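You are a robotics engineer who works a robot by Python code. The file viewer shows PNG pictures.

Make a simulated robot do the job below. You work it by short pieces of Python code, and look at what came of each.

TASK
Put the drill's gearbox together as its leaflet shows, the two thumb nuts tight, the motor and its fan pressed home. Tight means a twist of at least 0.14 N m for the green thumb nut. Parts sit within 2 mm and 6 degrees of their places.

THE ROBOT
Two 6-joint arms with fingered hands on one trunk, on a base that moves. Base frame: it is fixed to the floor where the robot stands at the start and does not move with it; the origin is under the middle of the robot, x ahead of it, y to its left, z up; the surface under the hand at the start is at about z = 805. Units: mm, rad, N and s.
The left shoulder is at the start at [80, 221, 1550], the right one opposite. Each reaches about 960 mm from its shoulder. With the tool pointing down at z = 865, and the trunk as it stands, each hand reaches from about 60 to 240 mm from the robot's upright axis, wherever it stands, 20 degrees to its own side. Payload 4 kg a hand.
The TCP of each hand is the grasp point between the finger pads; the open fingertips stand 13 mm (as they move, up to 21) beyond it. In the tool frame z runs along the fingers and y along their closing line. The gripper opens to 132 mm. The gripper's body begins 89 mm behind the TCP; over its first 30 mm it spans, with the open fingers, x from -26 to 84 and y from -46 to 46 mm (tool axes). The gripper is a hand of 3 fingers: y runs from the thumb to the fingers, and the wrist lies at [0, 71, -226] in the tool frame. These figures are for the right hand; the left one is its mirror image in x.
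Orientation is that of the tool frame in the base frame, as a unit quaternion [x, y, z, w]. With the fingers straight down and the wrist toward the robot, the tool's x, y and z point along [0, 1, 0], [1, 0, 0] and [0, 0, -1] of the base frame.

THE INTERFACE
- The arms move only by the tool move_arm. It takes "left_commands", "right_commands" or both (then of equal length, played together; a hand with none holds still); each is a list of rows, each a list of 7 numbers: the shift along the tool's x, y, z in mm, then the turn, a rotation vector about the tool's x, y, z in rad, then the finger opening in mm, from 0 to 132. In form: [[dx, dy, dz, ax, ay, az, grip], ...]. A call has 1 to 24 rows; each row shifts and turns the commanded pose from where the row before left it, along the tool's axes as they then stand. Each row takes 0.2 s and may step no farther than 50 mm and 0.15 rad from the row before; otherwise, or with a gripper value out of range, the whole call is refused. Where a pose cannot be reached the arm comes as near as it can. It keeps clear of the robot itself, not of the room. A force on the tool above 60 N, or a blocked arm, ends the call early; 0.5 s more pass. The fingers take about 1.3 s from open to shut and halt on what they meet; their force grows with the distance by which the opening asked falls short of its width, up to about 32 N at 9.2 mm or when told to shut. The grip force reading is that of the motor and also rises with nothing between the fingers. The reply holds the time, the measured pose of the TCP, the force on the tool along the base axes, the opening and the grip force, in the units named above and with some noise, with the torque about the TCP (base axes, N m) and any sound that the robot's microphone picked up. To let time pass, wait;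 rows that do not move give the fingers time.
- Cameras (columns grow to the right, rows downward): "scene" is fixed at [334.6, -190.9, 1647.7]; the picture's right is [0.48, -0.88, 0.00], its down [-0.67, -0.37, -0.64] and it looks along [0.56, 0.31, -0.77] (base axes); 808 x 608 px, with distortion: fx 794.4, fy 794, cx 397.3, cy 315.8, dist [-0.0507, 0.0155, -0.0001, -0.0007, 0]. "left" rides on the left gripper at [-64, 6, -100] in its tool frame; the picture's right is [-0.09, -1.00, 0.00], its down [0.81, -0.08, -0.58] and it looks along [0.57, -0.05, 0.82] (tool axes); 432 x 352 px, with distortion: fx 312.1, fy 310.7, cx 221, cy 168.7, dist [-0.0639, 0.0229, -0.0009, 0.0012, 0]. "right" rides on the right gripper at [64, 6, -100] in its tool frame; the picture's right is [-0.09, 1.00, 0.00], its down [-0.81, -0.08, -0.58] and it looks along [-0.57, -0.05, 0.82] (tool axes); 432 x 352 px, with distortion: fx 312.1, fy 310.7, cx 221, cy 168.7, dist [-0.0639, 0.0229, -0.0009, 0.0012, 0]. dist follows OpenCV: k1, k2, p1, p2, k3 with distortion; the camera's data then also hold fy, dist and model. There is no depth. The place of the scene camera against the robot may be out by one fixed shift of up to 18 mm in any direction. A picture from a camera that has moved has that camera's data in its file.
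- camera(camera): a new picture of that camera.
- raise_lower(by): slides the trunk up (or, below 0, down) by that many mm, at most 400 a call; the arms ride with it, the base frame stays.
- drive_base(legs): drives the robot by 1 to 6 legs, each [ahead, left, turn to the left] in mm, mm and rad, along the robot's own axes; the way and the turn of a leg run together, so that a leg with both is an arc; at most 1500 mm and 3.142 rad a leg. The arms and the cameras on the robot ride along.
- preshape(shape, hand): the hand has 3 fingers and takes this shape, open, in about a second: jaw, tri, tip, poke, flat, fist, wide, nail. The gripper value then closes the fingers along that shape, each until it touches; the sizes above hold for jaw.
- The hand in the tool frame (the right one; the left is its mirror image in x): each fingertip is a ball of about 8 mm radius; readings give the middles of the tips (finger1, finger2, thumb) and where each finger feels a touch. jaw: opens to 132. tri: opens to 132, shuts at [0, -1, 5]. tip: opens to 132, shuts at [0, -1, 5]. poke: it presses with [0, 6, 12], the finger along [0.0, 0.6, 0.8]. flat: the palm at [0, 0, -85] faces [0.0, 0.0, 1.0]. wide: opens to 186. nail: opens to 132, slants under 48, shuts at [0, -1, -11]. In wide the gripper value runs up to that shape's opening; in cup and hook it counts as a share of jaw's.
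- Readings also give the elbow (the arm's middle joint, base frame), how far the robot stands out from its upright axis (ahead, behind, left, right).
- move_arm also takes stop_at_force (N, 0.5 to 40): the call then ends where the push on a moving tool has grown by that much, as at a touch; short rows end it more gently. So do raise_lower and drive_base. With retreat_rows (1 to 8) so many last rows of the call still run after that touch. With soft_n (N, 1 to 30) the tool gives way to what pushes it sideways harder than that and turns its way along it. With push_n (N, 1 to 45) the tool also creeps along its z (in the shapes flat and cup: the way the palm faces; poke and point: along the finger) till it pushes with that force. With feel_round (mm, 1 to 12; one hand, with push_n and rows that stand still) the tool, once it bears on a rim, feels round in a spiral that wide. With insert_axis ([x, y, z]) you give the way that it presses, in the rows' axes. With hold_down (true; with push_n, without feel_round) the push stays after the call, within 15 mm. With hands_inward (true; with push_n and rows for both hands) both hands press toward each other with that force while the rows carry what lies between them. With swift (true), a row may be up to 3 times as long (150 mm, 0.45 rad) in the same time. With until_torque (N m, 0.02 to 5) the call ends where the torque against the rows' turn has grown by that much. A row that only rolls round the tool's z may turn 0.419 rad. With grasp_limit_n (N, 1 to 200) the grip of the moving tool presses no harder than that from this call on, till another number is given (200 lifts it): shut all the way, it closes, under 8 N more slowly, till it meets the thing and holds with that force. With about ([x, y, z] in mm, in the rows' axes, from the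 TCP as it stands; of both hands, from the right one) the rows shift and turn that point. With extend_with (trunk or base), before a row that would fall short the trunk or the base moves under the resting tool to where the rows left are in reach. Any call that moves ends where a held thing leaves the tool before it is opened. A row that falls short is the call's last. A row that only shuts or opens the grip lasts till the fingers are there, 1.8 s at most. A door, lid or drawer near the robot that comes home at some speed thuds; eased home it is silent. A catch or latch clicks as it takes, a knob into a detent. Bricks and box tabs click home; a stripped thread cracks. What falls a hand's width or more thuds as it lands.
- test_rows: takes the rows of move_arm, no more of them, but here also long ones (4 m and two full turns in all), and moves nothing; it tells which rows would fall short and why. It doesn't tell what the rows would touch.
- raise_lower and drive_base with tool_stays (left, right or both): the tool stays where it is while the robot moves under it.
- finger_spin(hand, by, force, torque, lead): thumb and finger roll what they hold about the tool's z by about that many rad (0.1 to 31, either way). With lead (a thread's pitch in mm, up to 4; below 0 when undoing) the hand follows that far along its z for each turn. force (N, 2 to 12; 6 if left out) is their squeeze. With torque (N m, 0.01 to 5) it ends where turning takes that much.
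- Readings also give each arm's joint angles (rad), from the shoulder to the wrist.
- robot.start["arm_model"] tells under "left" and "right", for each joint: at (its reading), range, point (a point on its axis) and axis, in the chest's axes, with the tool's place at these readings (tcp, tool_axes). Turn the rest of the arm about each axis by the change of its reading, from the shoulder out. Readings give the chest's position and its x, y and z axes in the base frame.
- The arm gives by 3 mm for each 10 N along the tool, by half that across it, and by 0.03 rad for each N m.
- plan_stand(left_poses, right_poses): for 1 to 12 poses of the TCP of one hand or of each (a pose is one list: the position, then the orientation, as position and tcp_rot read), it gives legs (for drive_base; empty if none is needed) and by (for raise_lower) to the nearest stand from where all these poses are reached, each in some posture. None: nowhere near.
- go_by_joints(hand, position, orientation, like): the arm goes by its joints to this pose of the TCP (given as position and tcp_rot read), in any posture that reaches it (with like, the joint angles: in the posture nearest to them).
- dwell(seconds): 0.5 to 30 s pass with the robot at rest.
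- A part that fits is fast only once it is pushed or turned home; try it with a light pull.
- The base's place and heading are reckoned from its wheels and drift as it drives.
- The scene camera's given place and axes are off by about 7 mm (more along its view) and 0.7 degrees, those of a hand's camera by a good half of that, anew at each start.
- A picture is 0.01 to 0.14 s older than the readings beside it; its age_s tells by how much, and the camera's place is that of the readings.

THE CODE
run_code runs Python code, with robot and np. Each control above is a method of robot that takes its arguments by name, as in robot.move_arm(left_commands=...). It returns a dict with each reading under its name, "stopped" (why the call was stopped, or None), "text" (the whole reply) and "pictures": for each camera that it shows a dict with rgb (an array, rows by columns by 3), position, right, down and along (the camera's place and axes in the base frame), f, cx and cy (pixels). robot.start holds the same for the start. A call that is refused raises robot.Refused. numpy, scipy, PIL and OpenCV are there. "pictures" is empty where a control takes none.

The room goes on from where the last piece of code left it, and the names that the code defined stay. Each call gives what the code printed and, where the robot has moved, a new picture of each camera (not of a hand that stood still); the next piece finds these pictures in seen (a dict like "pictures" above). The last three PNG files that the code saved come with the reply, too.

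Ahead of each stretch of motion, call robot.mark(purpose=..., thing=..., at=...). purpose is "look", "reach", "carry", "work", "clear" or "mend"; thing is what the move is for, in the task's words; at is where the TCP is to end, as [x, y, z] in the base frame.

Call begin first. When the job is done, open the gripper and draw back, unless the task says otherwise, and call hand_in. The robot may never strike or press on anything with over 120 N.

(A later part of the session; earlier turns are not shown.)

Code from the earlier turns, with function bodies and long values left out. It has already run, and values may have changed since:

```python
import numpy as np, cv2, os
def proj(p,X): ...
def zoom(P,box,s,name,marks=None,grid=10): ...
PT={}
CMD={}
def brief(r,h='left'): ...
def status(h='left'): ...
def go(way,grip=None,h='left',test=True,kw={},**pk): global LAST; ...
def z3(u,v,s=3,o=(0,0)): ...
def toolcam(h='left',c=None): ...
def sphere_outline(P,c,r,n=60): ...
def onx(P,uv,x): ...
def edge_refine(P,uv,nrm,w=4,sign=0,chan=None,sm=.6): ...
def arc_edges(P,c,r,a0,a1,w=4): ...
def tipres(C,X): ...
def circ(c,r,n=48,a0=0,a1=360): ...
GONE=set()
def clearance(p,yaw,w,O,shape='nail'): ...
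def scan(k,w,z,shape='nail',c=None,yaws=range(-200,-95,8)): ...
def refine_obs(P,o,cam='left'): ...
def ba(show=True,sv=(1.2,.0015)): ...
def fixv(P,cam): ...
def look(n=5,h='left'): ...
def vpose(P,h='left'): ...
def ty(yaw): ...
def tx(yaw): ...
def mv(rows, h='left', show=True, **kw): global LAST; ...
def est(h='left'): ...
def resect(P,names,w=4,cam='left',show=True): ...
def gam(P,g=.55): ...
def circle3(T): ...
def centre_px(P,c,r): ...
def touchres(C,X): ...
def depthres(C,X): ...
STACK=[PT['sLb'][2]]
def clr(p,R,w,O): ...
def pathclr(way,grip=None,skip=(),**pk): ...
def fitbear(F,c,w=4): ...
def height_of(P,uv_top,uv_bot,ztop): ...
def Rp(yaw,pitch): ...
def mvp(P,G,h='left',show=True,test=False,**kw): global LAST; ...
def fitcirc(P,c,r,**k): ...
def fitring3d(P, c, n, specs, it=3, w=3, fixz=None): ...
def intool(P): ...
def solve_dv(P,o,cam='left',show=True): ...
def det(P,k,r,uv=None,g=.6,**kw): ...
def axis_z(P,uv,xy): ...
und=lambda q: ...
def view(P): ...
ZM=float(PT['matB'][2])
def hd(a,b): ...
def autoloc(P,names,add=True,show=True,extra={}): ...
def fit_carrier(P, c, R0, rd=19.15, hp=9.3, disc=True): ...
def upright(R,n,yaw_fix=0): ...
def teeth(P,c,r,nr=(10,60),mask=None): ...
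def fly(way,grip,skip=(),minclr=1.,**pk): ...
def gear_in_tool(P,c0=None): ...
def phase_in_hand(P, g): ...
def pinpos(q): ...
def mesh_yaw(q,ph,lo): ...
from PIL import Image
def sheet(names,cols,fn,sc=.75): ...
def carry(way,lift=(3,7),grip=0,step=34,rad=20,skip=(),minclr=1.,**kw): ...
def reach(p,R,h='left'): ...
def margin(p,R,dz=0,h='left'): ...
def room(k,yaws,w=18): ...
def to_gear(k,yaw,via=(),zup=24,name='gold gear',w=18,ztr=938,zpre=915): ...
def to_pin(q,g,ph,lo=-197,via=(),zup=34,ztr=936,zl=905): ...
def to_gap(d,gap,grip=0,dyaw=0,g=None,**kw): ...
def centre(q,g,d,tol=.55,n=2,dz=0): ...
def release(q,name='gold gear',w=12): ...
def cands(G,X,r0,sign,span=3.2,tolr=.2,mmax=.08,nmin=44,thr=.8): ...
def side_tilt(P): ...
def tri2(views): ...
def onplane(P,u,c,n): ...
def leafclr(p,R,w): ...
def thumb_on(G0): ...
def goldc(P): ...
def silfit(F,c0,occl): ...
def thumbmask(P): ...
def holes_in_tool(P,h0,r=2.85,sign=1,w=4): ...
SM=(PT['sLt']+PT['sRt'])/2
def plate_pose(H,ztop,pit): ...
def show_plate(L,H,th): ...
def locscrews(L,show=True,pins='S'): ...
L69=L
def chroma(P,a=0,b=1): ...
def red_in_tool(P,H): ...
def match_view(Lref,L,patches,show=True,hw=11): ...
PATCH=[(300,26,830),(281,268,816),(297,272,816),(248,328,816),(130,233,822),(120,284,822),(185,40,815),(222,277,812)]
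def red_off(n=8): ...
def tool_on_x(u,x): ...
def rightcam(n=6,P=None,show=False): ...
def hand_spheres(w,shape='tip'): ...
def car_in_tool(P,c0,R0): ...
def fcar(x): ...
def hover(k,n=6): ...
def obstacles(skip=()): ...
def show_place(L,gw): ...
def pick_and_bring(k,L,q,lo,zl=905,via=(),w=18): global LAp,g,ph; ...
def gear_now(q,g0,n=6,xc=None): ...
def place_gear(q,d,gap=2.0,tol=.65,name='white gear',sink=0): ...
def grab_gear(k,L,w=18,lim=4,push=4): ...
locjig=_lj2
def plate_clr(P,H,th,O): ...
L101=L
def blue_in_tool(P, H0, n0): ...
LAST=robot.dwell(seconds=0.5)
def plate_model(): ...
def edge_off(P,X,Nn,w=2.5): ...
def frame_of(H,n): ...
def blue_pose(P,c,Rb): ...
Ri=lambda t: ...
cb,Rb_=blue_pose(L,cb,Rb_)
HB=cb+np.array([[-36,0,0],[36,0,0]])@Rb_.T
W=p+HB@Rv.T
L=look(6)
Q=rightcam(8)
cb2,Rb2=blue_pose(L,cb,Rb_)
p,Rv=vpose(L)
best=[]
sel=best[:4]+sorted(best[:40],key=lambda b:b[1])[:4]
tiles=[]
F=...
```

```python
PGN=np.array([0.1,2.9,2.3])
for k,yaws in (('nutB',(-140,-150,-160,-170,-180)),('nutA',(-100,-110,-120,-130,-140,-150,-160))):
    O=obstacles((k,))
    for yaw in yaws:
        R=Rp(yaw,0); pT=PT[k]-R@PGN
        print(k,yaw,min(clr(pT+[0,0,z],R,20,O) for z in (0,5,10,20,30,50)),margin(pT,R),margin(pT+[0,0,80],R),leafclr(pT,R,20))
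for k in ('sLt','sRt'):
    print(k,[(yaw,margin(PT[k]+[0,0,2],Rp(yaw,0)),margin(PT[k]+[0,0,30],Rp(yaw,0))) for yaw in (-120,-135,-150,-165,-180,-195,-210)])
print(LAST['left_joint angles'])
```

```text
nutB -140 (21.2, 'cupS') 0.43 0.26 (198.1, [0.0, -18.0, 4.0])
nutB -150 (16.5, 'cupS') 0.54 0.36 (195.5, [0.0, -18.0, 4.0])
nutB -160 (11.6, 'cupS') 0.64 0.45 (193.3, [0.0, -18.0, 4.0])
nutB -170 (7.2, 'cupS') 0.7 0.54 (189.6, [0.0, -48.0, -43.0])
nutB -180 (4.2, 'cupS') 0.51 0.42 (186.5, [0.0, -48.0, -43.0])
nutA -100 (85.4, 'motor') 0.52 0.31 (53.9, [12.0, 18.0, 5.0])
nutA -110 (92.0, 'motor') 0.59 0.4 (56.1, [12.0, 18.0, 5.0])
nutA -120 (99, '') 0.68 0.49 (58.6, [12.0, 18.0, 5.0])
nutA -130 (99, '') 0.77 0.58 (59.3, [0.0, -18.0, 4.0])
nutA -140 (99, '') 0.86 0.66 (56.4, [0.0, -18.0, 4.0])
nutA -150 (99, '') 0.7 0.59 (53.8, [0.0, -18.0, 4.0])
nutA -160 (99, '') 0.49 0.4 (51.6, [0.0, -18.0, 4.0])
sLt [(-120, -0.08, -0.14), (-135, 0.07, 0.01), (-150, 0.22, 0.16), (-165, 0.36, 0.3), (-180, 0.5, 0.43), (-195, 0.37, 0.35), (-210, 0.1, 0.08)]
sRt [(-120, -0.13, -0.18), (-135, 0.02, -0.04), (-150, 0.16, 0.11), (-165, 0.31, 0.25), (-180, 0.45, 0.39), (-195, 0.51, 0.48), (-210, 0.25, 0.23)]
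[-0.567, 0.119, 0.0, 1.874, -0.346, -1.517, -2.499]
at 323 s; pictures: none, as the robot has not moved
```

```python
STACK[0]=895.9
robot.mark(purpose='clear',thing='blue plate',at=[771.,-61.,935.])
mv([((0,0,2),54),((0,0,6),54)],grasp_limit_n=200)
k='nutB'; R=Rp(-152,0); pT=PT[k]-R@PGN; p0,R0_=CMD['left']
robot.mark(purpose='reach',thing='green thumb nut',at=[float(x) for x in pT])
way=[(np.r_[p0[:2]+[2,2],940],Rp(-186,-5)),(np.r_[805,0,938],Rp(-170,-2)),(np.r_[pT[:2],900],R),(pT+[0,0,24],R)]
fly(way,20,skip=(k,),step=28,rad=20,gspan=(.2,.65))
L=look(6); L112=L; F=fixv(L,'left')
zoom(gam(F,.8),(100,40,340,260),4.2,'/tmp/a.png',marks=[proj(F,circ(PT[k],3.0)),proj(F,circ(PT[k],9))],grid=20)
Q=rightcam(8); zoom(Q,(130,130,280,260),7,'/tmp/b.png',grid=10)
```

```text
t 324.0 stop: None | F [-0.5, -0.4, -0.4] T [-0.01, 0.02, 0.02] w 54.0 ff 0.0
   left_fingertips: [[-11.1, 35.2, 4.6], [11.7, 34.7, 4.9], [-0.4, -36.1, 4.2]]
   est [770.27 -60.44 909.23] moved [-0.77  1.03  4.87] cmd [771.04 -61.47 912.35] yaw -189.29
rows 10 min clearance (19.4, 'stud')
t 326.4 stop: None | F [-0.7, 0.9, 0.4] T [-0.02, 0.0, 0.01] w 20.4 ff 0.0
   left_fingertips: [[-12.0, 17.9, 4.6], [11.9, 18.0, 5.6], [-0.1, -18.5, 3.9]]
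tcp [833.58  53.93 844.07] yaw -151.77 tilt [-0.22  0.22] | cmd [834.7   51.35 847.75] -152.00
at 326 s; pictures: scene, left, a.png, b.png
```

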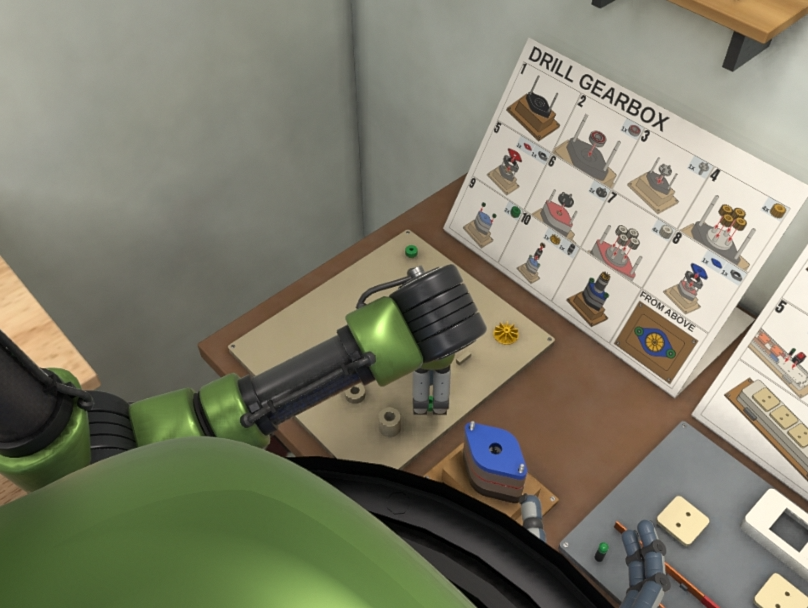

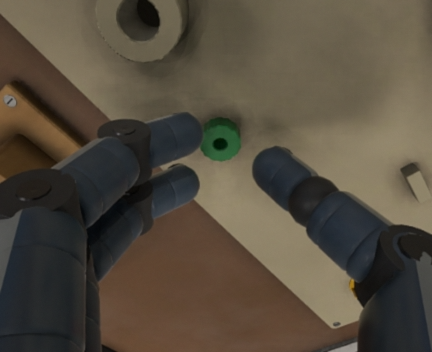

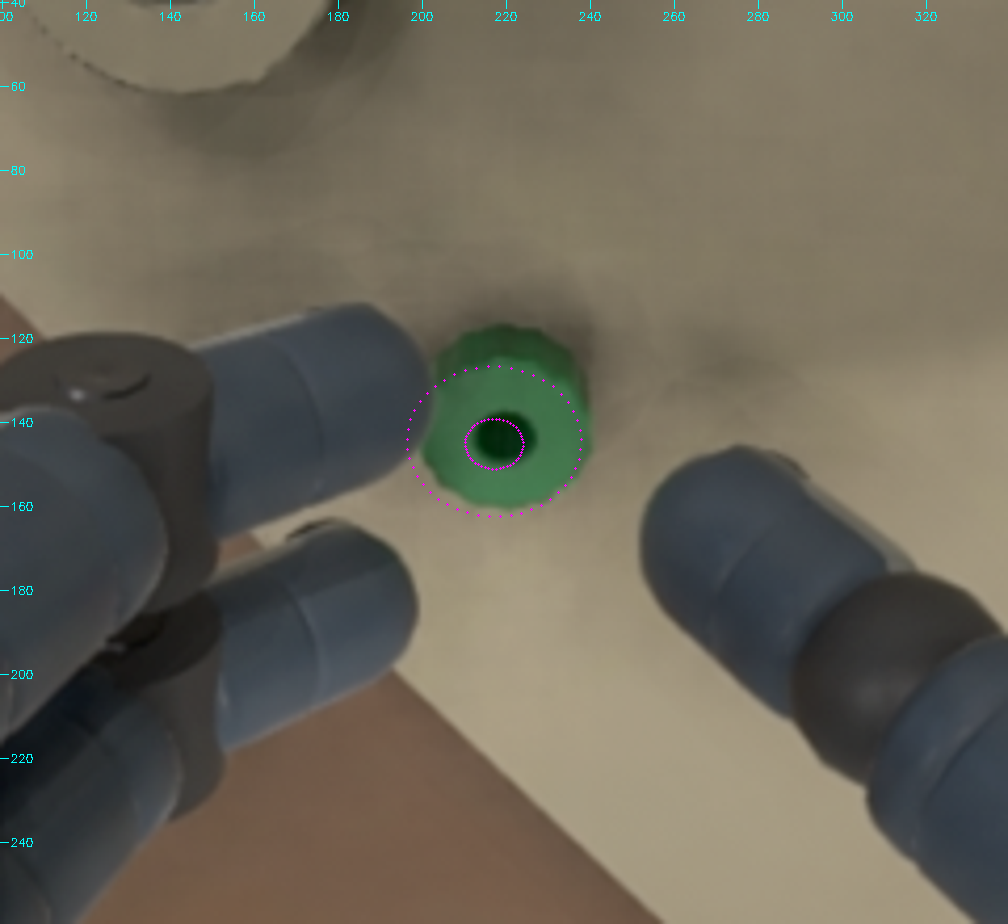

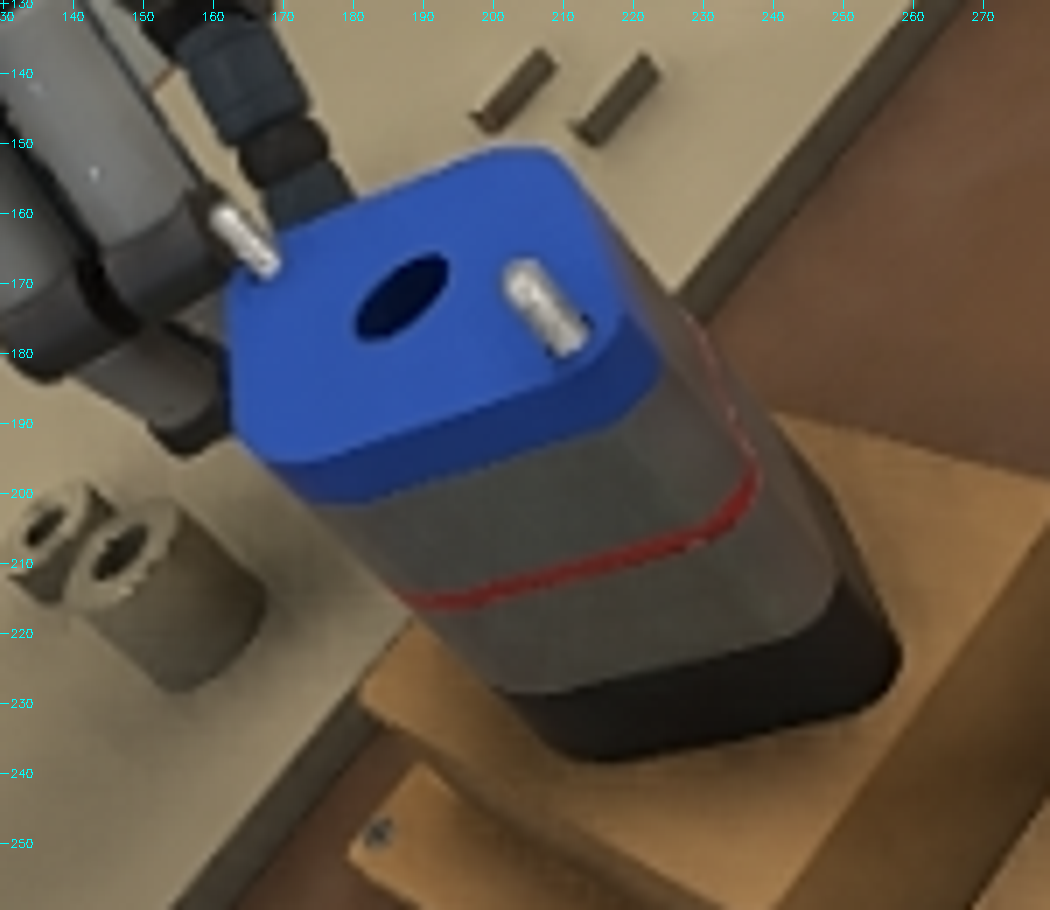

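```python
def nut_world(L,X0):
    F=gam(fixv(L,'left'),.7); best=None
    for dx in (0,-1.5,1.5):
        for dy in (0,-1.5,1.5):
            c,r,m,e=fitcirc(F,X0+[dx,dy,0],3.05,w=4,sign=1,thr=1.5,it=3); sc=m+abs(r-3.05)*.3+(48-len(e))*.004
            if best is None or sc<best[0]: best=(sc,c,r,m,len(e))
    print('  nut',np.round(best[1],2),np.round(best[2:],2)); return best[1]
def grab_nut(k,L,w=20):
    X=nut_world(L,PT[k]); p,R=vpose(L); d=X-(p+R@PGN); print('to go',d); dz=d[2]+1.5; d[:2]*=.8
    mv([((d[0]*.6,d[1]*.6,dz*.25),w),((d[0]*.4,d[1]*.4,dz*.4),w),((0,0,dz*.25),w),((0,0,dz*.1),w)],show=False)
    assert not LAST['stopped'] and LAST['left_contact_force'][2]<8, LAST['text']
    mv([((0,0,-.5),w),((0,0,0),w),((0,0,0),w)],push_n=3,show=False)
    print('z',est()[2],LAST.get('left_touch')); assert est()[2]<826.5
    mv([((0,0,0),0),((0,0,0),0)],push_n=3,grasp_limit_n=5)
    return look(5)
L=grab_nut('nutB',L112); L113=L
p,Rv=vpose(L); X=nut_world(L,p+Rv@PGN*[1,1,0]+[0,0,821.5-p[2]]); NT=Rv.T@(X-p); print('nut top in tool',NT)
F=fixv(L,'left'); zoom(gam(F,.8),(140,90,300,230),6,'/tmp/a.png',marks=[proj(F,circ(X,3.0)),proj(F,circ(X,9))],grid=20)
```

```text
nut [832.65  51.21 821.45] [ 3.01  0.04 48.  ]
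to go [  1.02  -1.26 -21.19]
z 823.2575666898201 [None, None, [1.0, -19.6, 14.2]]
t 329.7 stop: None | F [0.4, 0.7, 3.1] T [0.04, -0.07, -0.02] w 9.9 ff 5.4
   left_mean force: [0.81, 0.28, 3.51]
   left_fingertips: [[-12.0, 11.6, 5.0], [12.3, 13.8, 5.0], [0.0, -13.6, 3.7]]
   left_touch: [[-6.0, 6.9, 5.1], [7.7, 9.0, 5.3], [0.6, -11.3, 9.9]]
   est [834.65  52.28 823.64] moved [ 0.15 -0.1   0.38] cmd [834.65  52.28 823.64] yaw -151.80
  nut [833.29  50.92 821.5 ] [ 3.03  0.08 48.  ]
nut top in tool [0.57 1.85 2.13]
at 330 s; pictures: scene, left, a.png
```

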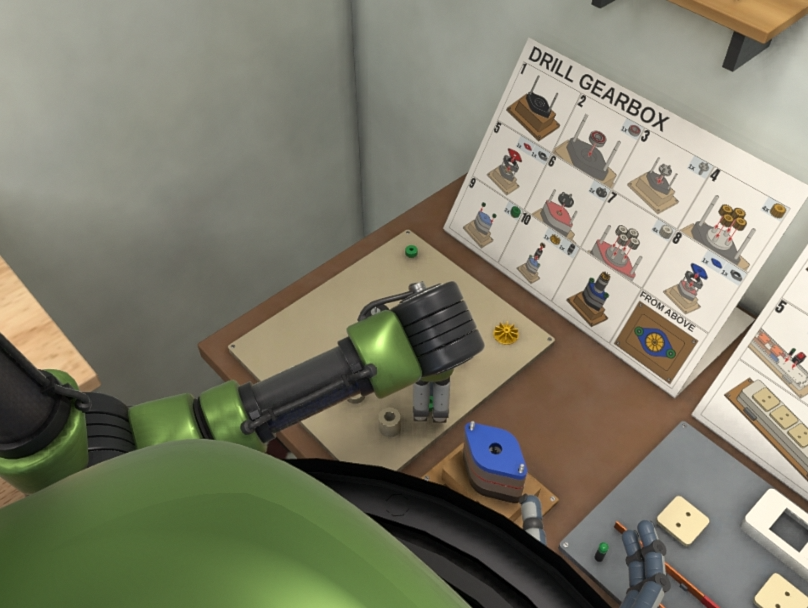

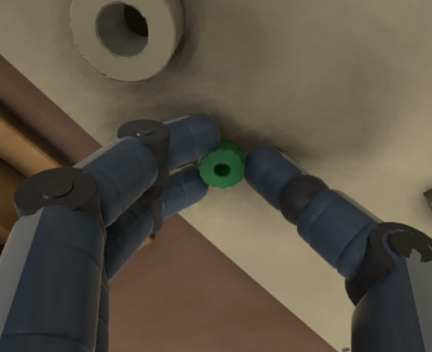

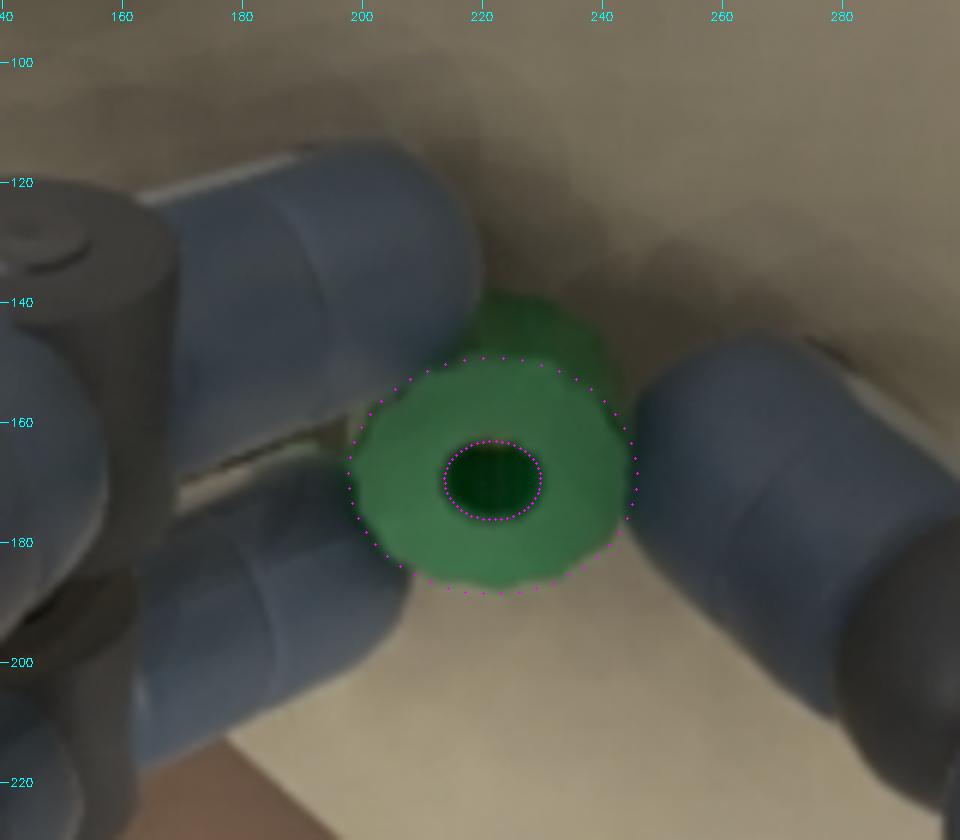

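```python
R=Rp(-172,0); pE=PT['sRt']+[0,0,12+18]-R@NT+[1,0,2.5]
robot.mark(purpose='carry',thing='green thumb nut',at=[float(x) for x in PT['sRt']+[0,0,12]-R@NT])
p0,R0_=CMD['left']
carry([(np.r_[p0[:2]+[-3,-6],900],Rp(-153,0)),(np.array([805,-10,946.]),Rp(-160,0)),(np.r_[pE[:2]+[8,14],946],Rp(-170,0)),(pE,R)],skip=('nutB',),step=30,rad=25)
L=look(6); L114=L; GONE.add('nutB')
locjig(L); p,Rv=vpose(L)
def nut_in_tool(P,c0):
    T=gam(intool(P),.7); best=None
    for dx in (0,-1.5,1.5):
        for dy in (0,-1.5,1.5):
            c,r,m,e=fitcirc(T,c0+[dx,dy,0],3.03,w=4,sign=1,thr=1.5,it=3); sc=m+abs(r-3.03)*.3+(48-len(e))*.004
            if best is None or sc<best[0]: best=(sc,c,r,m,len(e))
    print('  nut in tool',np.round(best[1],2),np.round(best[2:],2)); return best[1]
def show_nut(L,NT,k):
    F=fixv(L,'left'); Q=rightcam(8); p,Rv=vpose(L); top=p+Rv@NT; bot=top-[0,0,12]
    zoom(gam(F,.8),(130,0,330,230),4.4,'/tmp/a.png',marks=[proj(F,circ(PT[s],2.4,24)) for s in ('sLt','sRt')]+[proj(F,circ(top,3.03,24)),proj(F,circ(top,8.6,24))],grid=20)
    u=proj(Q,PT[k]); u0,v0=int(u[0]),int(u[1])
    zoom(gam(Q,.8),(u0-60,v0-60,u0+40,v0+30),10,'/tmp/b.png',marks=[proj(Q,circ(top,8.6,32)),proj(Q,circ(top-[0,0,9],8.6,32)),proj(Q,circ(bot,5.5,24)),proj(Q,circ(PT[k],1.5,12))],grid=10)
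    print('nut bottom minus stud top',bot-PT[k]); return bot-PT[k]
NT=nut_in_tool(L,NT); d=show_nut(L,NT,'sRt')
```

```text
rows 12 min clr (15.6, 'cupS')
t 332.8 stop: None | F [-0.4, 0.5, -0.3] T [-0.02, 0.02, 0.01] w 10.3 ff 5.4
   left_fingertips: [[-12.0, 11.6, 5.0], [12.7, 11.4, 5.1], [0.1, -13.0, 3.7]]
   left_touch: [[-7.0, 6.9, 5.8], [6.3, 9.5, 5.3], [0.4, -6.8, 4.3]]
   est [757.22 -94.69 940.97] moved [ -77.44 -146.96  117.33] cmd [757.55 -94.63 942.02] yaw -172.04 tilt [ 0.07 -0.01]
loc ['b4'] dv-prior [-0.28  0.85 -0.21] [ 0.02  0.01 -0.01] res 0.08 tcp [756.94 -93.83 940.76]
  nut in tool [0.47 2.59 2.13] [ 2.91  0.07 48.  ]
nut bottom minus stud top [-0.36  0.79 19.24]
at 333 s; pictures: scene, left, a.png, b.png
```

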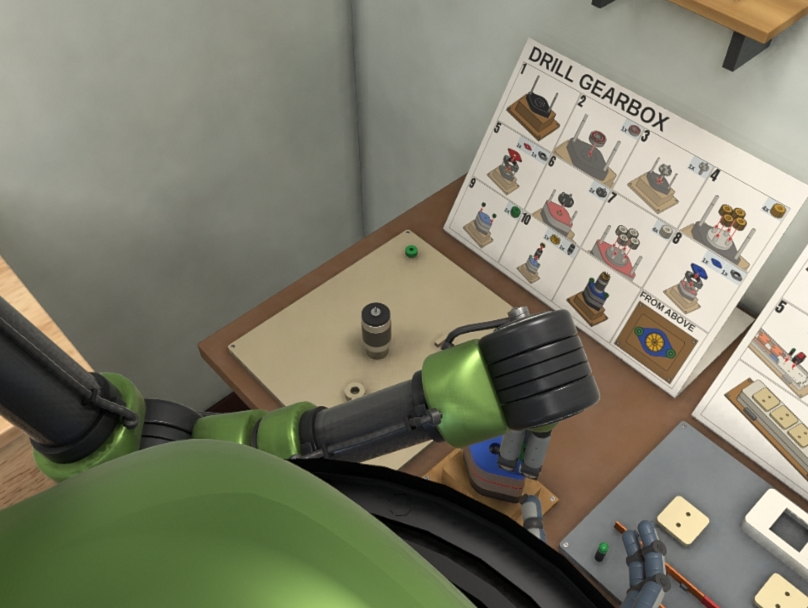

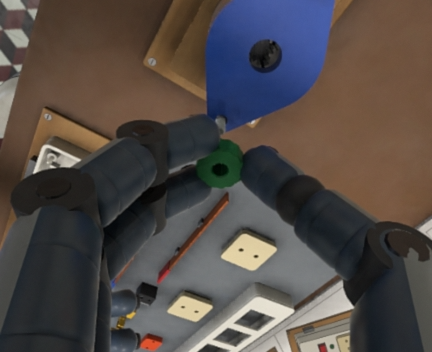

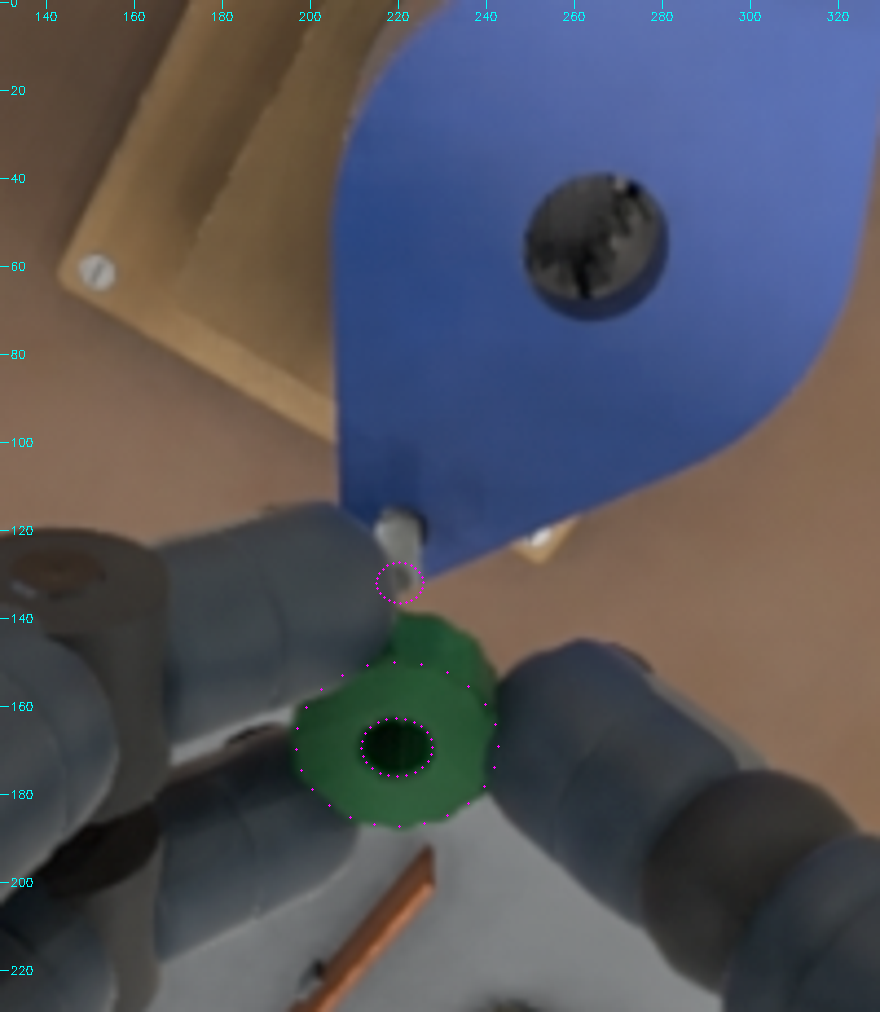

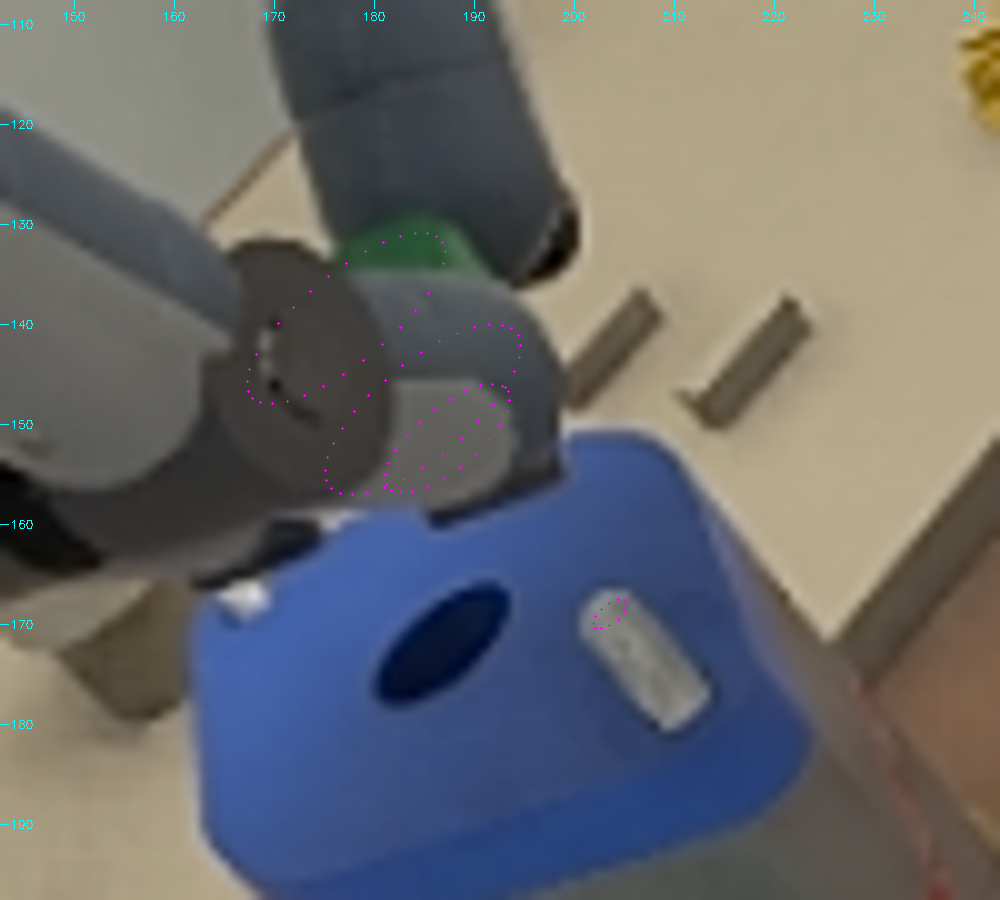

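```python
def bore_px(L,X0):
    G=gam(chroma(fixv(L,'left'),2,0),.8); c,r,m,e=fitcirc(G,X0,7.1,w=3,sign=1,thr=1.,it=3); print('  bore',np.round(c,2),round(r,2),round(m,2),len(e)); 
    G=gam(fixv(L,'left'),.7); c,r,m,e=fitcirc(G,X0,7.1,w=2.5,sign=1,thr=1.,it=3); print('  bore(gray)',np.round(c,2),round(r,2),round(m,2),len(e)); return tuple(proj(G,c)),c
G=gam(fixv(L,'left'),.7); c,r,m,e=fitcirc(G,PT['b4'],2.85,w=2.5,sign=-1,thr=1.5,it=3); o={'b4':tuple(proj(G,c)),'sRt':(220.1,131.2)}
solve_dv(L,o); u,c=bore_px(L,np.r_[SM[:2],895.9]); PT['bore']=c
p,Rv=vpose(L); d=PT['sRt']-(p+Rv@NT-[0,0,12]); print(d)
dz=d[2]+2.5
mv([((d[0]*.5,d[1]*.5,dz*.3),0),((d[0]*.3,d[1]*.3,dz*.42),0),((0,0,dz*.22),0),((0,0,dz*.06),0),((0,0,0),0)])
def loc_top(L,screws=('b1','b2','b3','b4')):
    o={}
    for it in range(2):
        u,c=bore_px(L,PT['bore']); o={'bore':u}; G=gam(fixv(L,'left'),.7)
        for k in screws:
            uu=proj(G,PT[k])
            if not(5<uu[0]<427 and 5<uu[1]<347): continue
            c,r,m,e=fitcirc(G,PT[k],2.85,w=2.5,sign=-1,thr=1.5,it=3)
            if len(e)>=40 and m<.12 and abs(r-2.85)<.3: o[k]=tuple(proj(G,c))
        solve_dv(L,o,show=it==1)
L=look(6); L115=L; loc_top(L,('b4',)); NT=nut_in_tool(L,NT); d=show_nut(L,NT,'sRt')
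```

```text
loc ['b4', 'sRt'] dv-prior [-0.12  0.78  0.39] [ 0.04  0.01 -0.02] res 0.31 tcp [757.1  -93.9  941.36]
  bore [766.51 -60.68 895.9 ] 7.11 0.04 48
  bore(gray) [766.52 -60.66 895.9 ] 7.2 0.04 48
[  0.2   -0.72 -19.84]
t 334.0 stop: None | F [0.2, -0.3, -0.3] T [0.01, 0.02, 0.01] w 10.3 ff 4.8
   left_fingertips: [[-12.0, 11.6, 5.0], [12.7, 11.4, 5.1], [0.1, -13.0, 3.7]]
   left_touch: [[-6.4, 6.8, 5.8], [5.9, 8.8, 5.2], [0.2, -6.3, 4.4]]
   est [758.44 -95.21 923.97] moved [  1.23  -0.53 -16.99] cmd [757.71 -95.21 924.68] yaw -171.88
  bore [768.06 -60.62 895.9 ] 7.13 0.03 48
  bore(gray) [768.08 -60.58 895.9 ] 7.18 0.04 48
  bore [766.51 -60.7  895.9 ] 7.12 0.04 48
  bore(gray) [766.54 -60.65 895.9 ] 7.17 0.04 48
loc ['bore', 'b4'] dv-prior [-1.61  0.09  0.6 ] [-0.03  0.04  0.  ] res 0.21 tcp [756.83 -95.13 924.57]
  nut in tool [0.49 2.6  2.13] [ 2.9   0.06 48.  ]
nut bottom minus stud top [-0.48 -0.54  3.06]
at 334 s; pictures: scene, left, a.png, b.png
```

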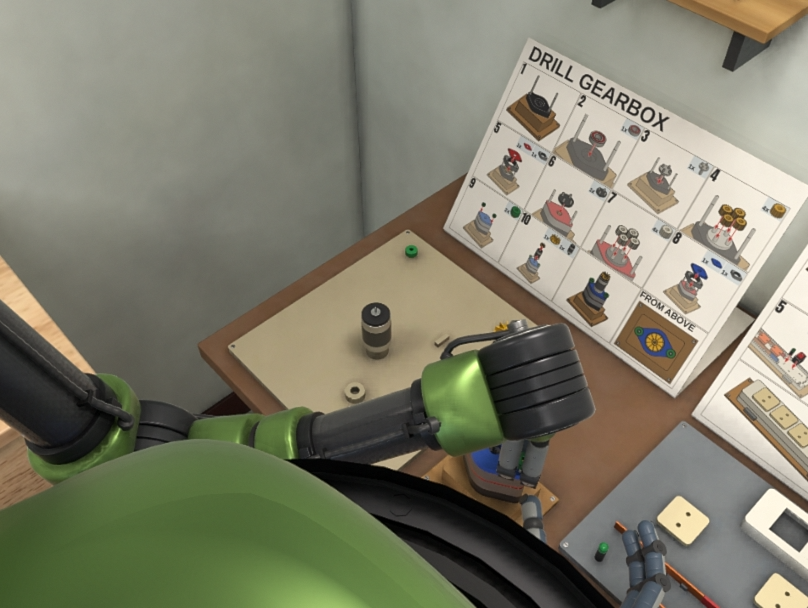

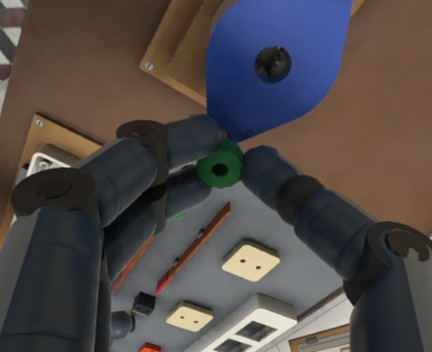

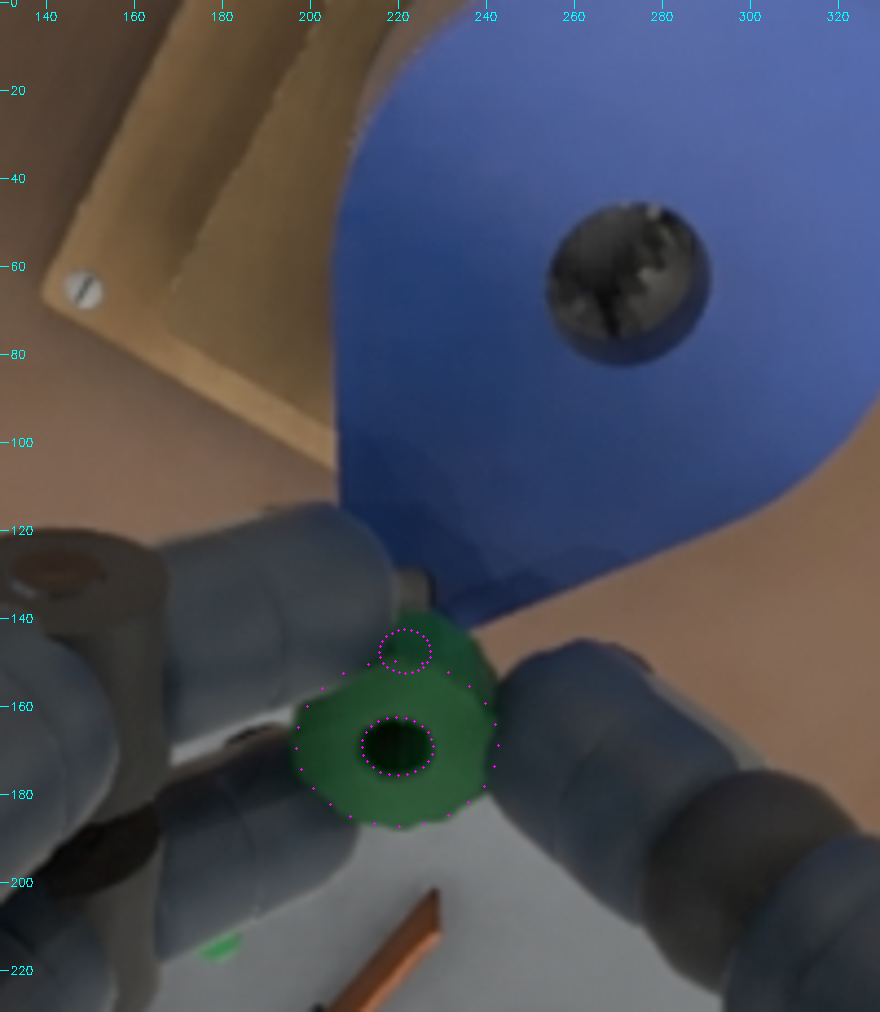

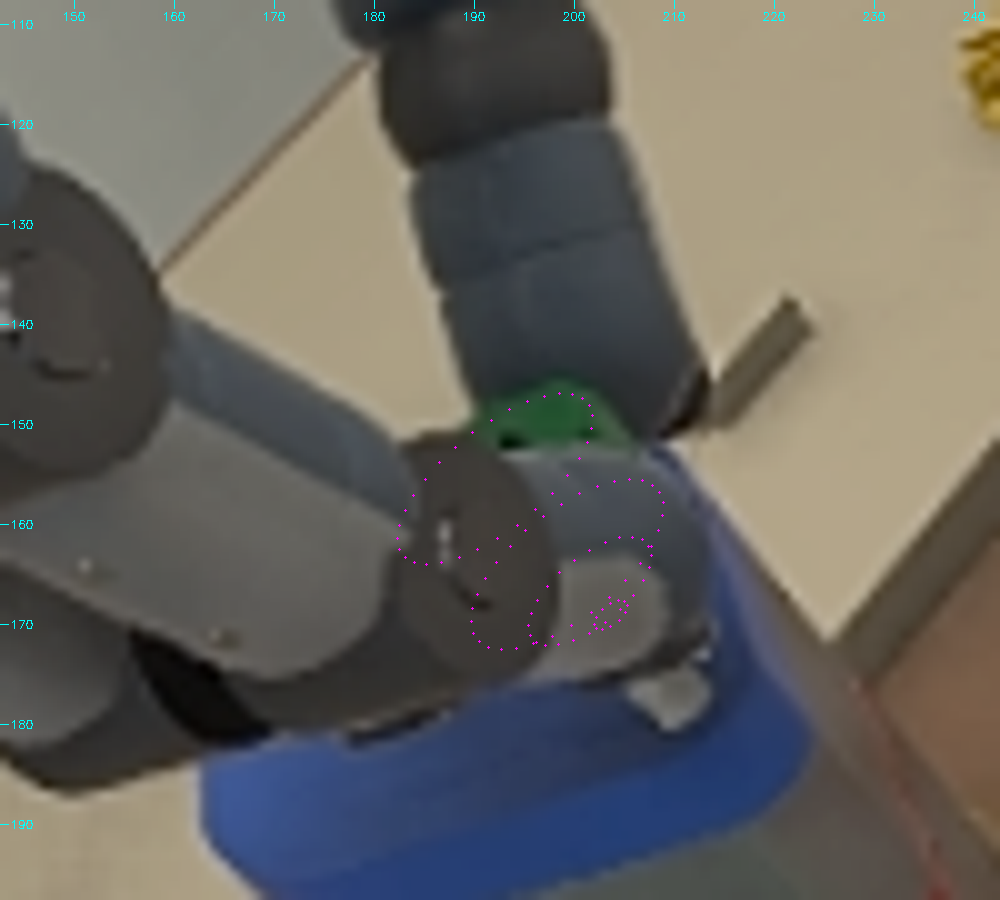

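```python
mv([((.35,.4,-1.5),0),((0,0,-1.5),0)]+[((0,0,-1.),0)]*7,stop_at_force=2)
L=look(6); L116=L; loc_top(L,('b4',)); NT2=nut_in_tool(L,NT); d=show_nut(L,NT2,'sRt')
```

```text
t 336.5 stop: stopped in row 9 (left hand): the force on the tool changed by as much as was asked; the commanded pose now lies on the row's line, as far along as the tool got | F [-0.4, 0.8, -1.4] T [0.02, 0.02, 0.03] w 11.0 ff 4.9
   left_fingertips: [[-12.0, 11.6, 5.0], [12.7, 11.4, 5.1], [0.1, -13.0, 3.7]]
   left_touch: [[-7.4, 7.9, 5.1], [6.5, 9.0, 5.6], [-1.2, -6.5, 3.7]]
   stopped in row 9 (left hand): the force on the tool changed by as much as was asked; the commanded pose now lies on the row's line, as far along as the tool got
   est [757.92 -94.19 914.64] moved [-0.53  1.03 -9.33] cmd [757.92 -94.19 914.64] yaw -171.93
  bore [767.2  -60.43 895.9 ] 7.16 0.03 48
  bore(gray) [767.22 -60.37 895.9 ] 7.21 0.04 48
  bore [766.49 -60.78 895.9 ] 7.21 0.03 48
  bore(gray) [766.51 -60.72 895.9 ] 7.26 0.04 48
loc ['bore', 'b4'] dv-prior [-0.82 -0.05  0.71] [-0.05  0.04  0.02] res 0.34 tcp [757.1  -94.24 915.35]
  nut in tool [0.18 2.44 2.13] [ 2.95  0.08 47.  ]
nut bottom minus stud top [-0.1   0.68 -6.16]
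at 336 s; pictures: scene, left, a.png, b.png
```

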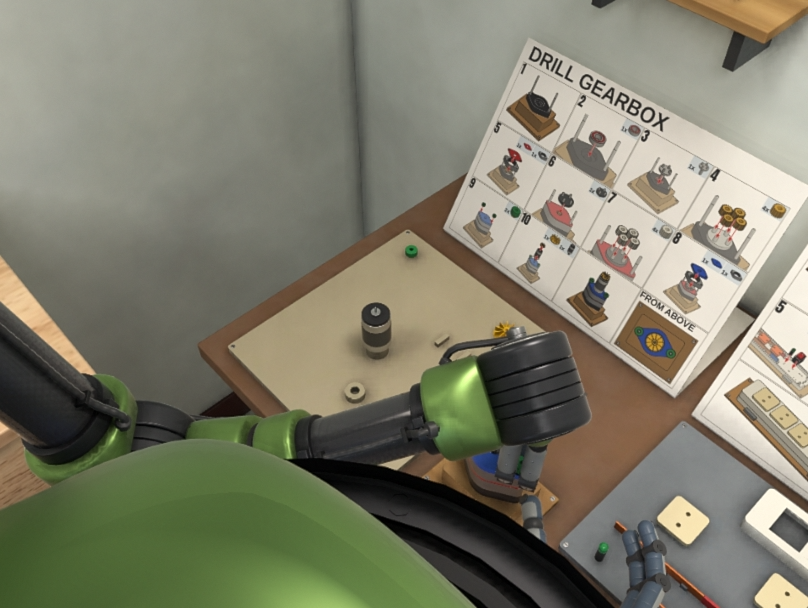

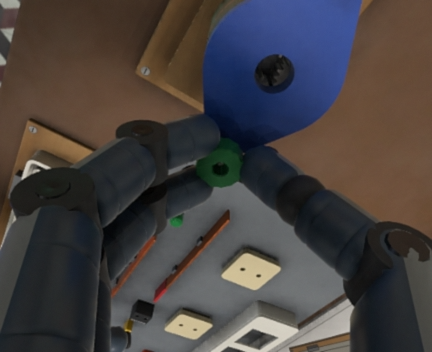

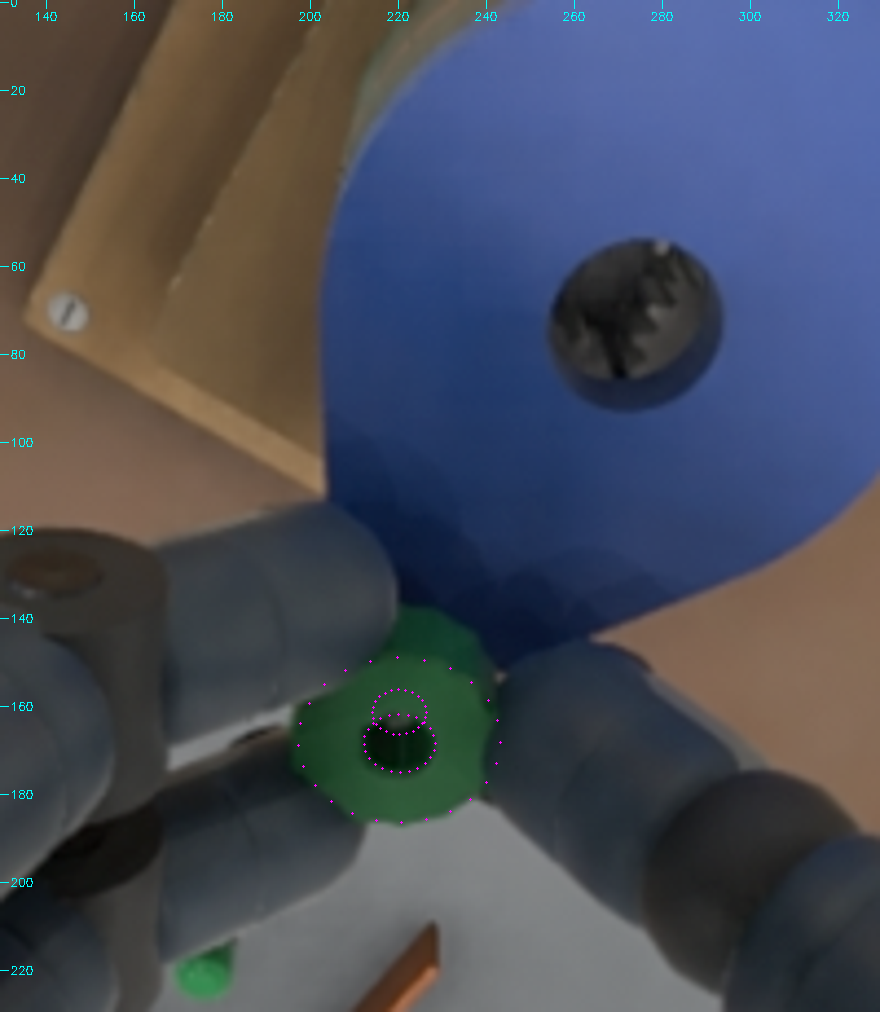

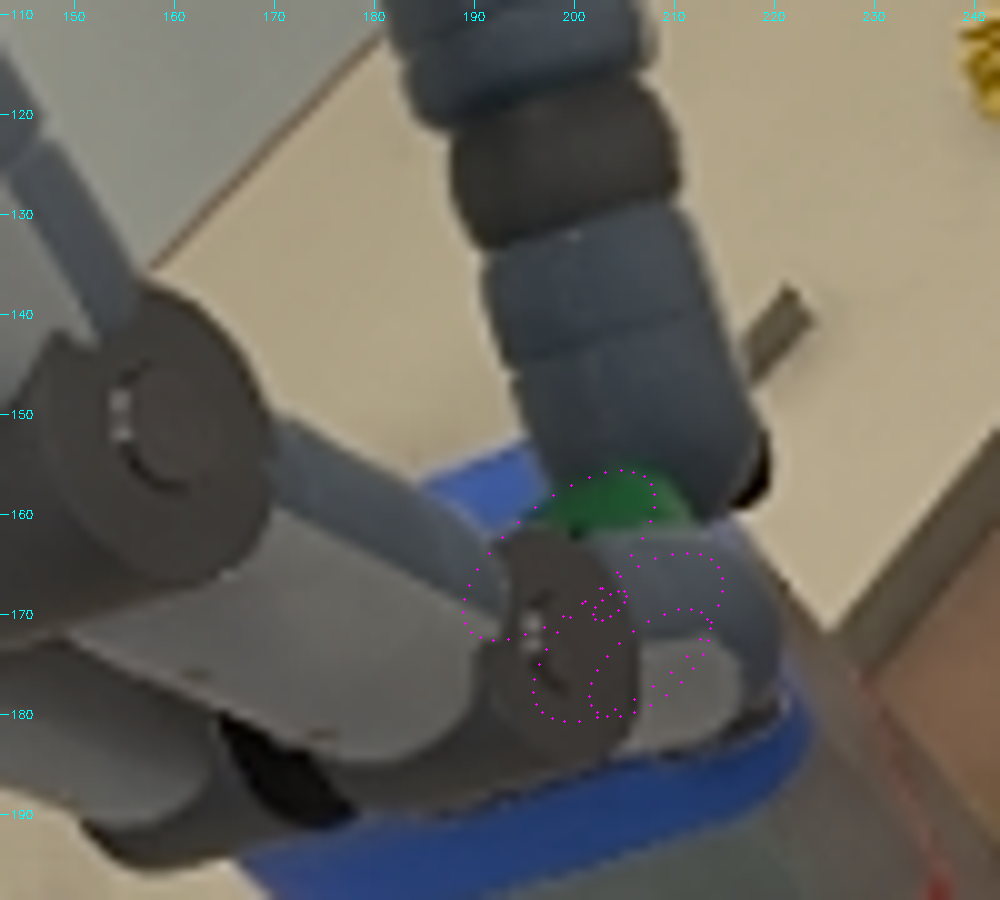

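```python
robot.mark(purpose='work',thing='green thumb nut',at=[757.5,-94.5,910.])
mv([((0,-.3,-.3),0),((0,0,0),0),((0,0,0),0),((0,0,0),0)],push_n=2.5)
L=look(6); L117=L; loc_top(L,('b4',)); NT2=nut_in_tool(L,NT); d=show_nut(L,NT2,'sRt')
```

```text
t 337.6 stop: None | F [-0.5, 2.2, 2.2] T [-0.02, 0.01, -0.03] w 10.9 ff 5.2
   left_mean force: [-0.64, 2.46, 2.36]
   left_fingertips: [[-12.0, 11.6, 5.0], [12.7, 11.4, 5.1], [-0.4, -12.8, 3.2]]
   left_touch: [[-6.4, 7.7, 5.0], [5.8, 9.9, 4.7], [-1.6, -5.5, 3.3]]
   est [758.66 -95.23 914.08] moved [ 0.74 -1.04 -0.56] cmd [758.66 -95.23 914.08] yaw -171.94
  bore [767.95 -61.46 895.9 ] 7.21 0.03 48
  bore(gray) [767.96 -61.39 895.9 ] 7.25 0.04 48
  bore [766.51 -60.81 895.9 ] 7.23 0.03 48
  bore(gray) [766.51 -60.75 895.9 ] 7.27 0.04 48
loc ['bore', 'b4'] dv-prior [-1.44  0.82  0.32] [-0.04  0.04  0.02] res 0.37 tcp [757.22 -94.41 914.4 ]
  nut in tool [0.73 2.74 2.13] [ 2.95  0.07 48.  ]
nut bottom minus stud top [-0.2  -0.06 -7.11]
at 338 s; pictures: scene, a.png, b.png
```

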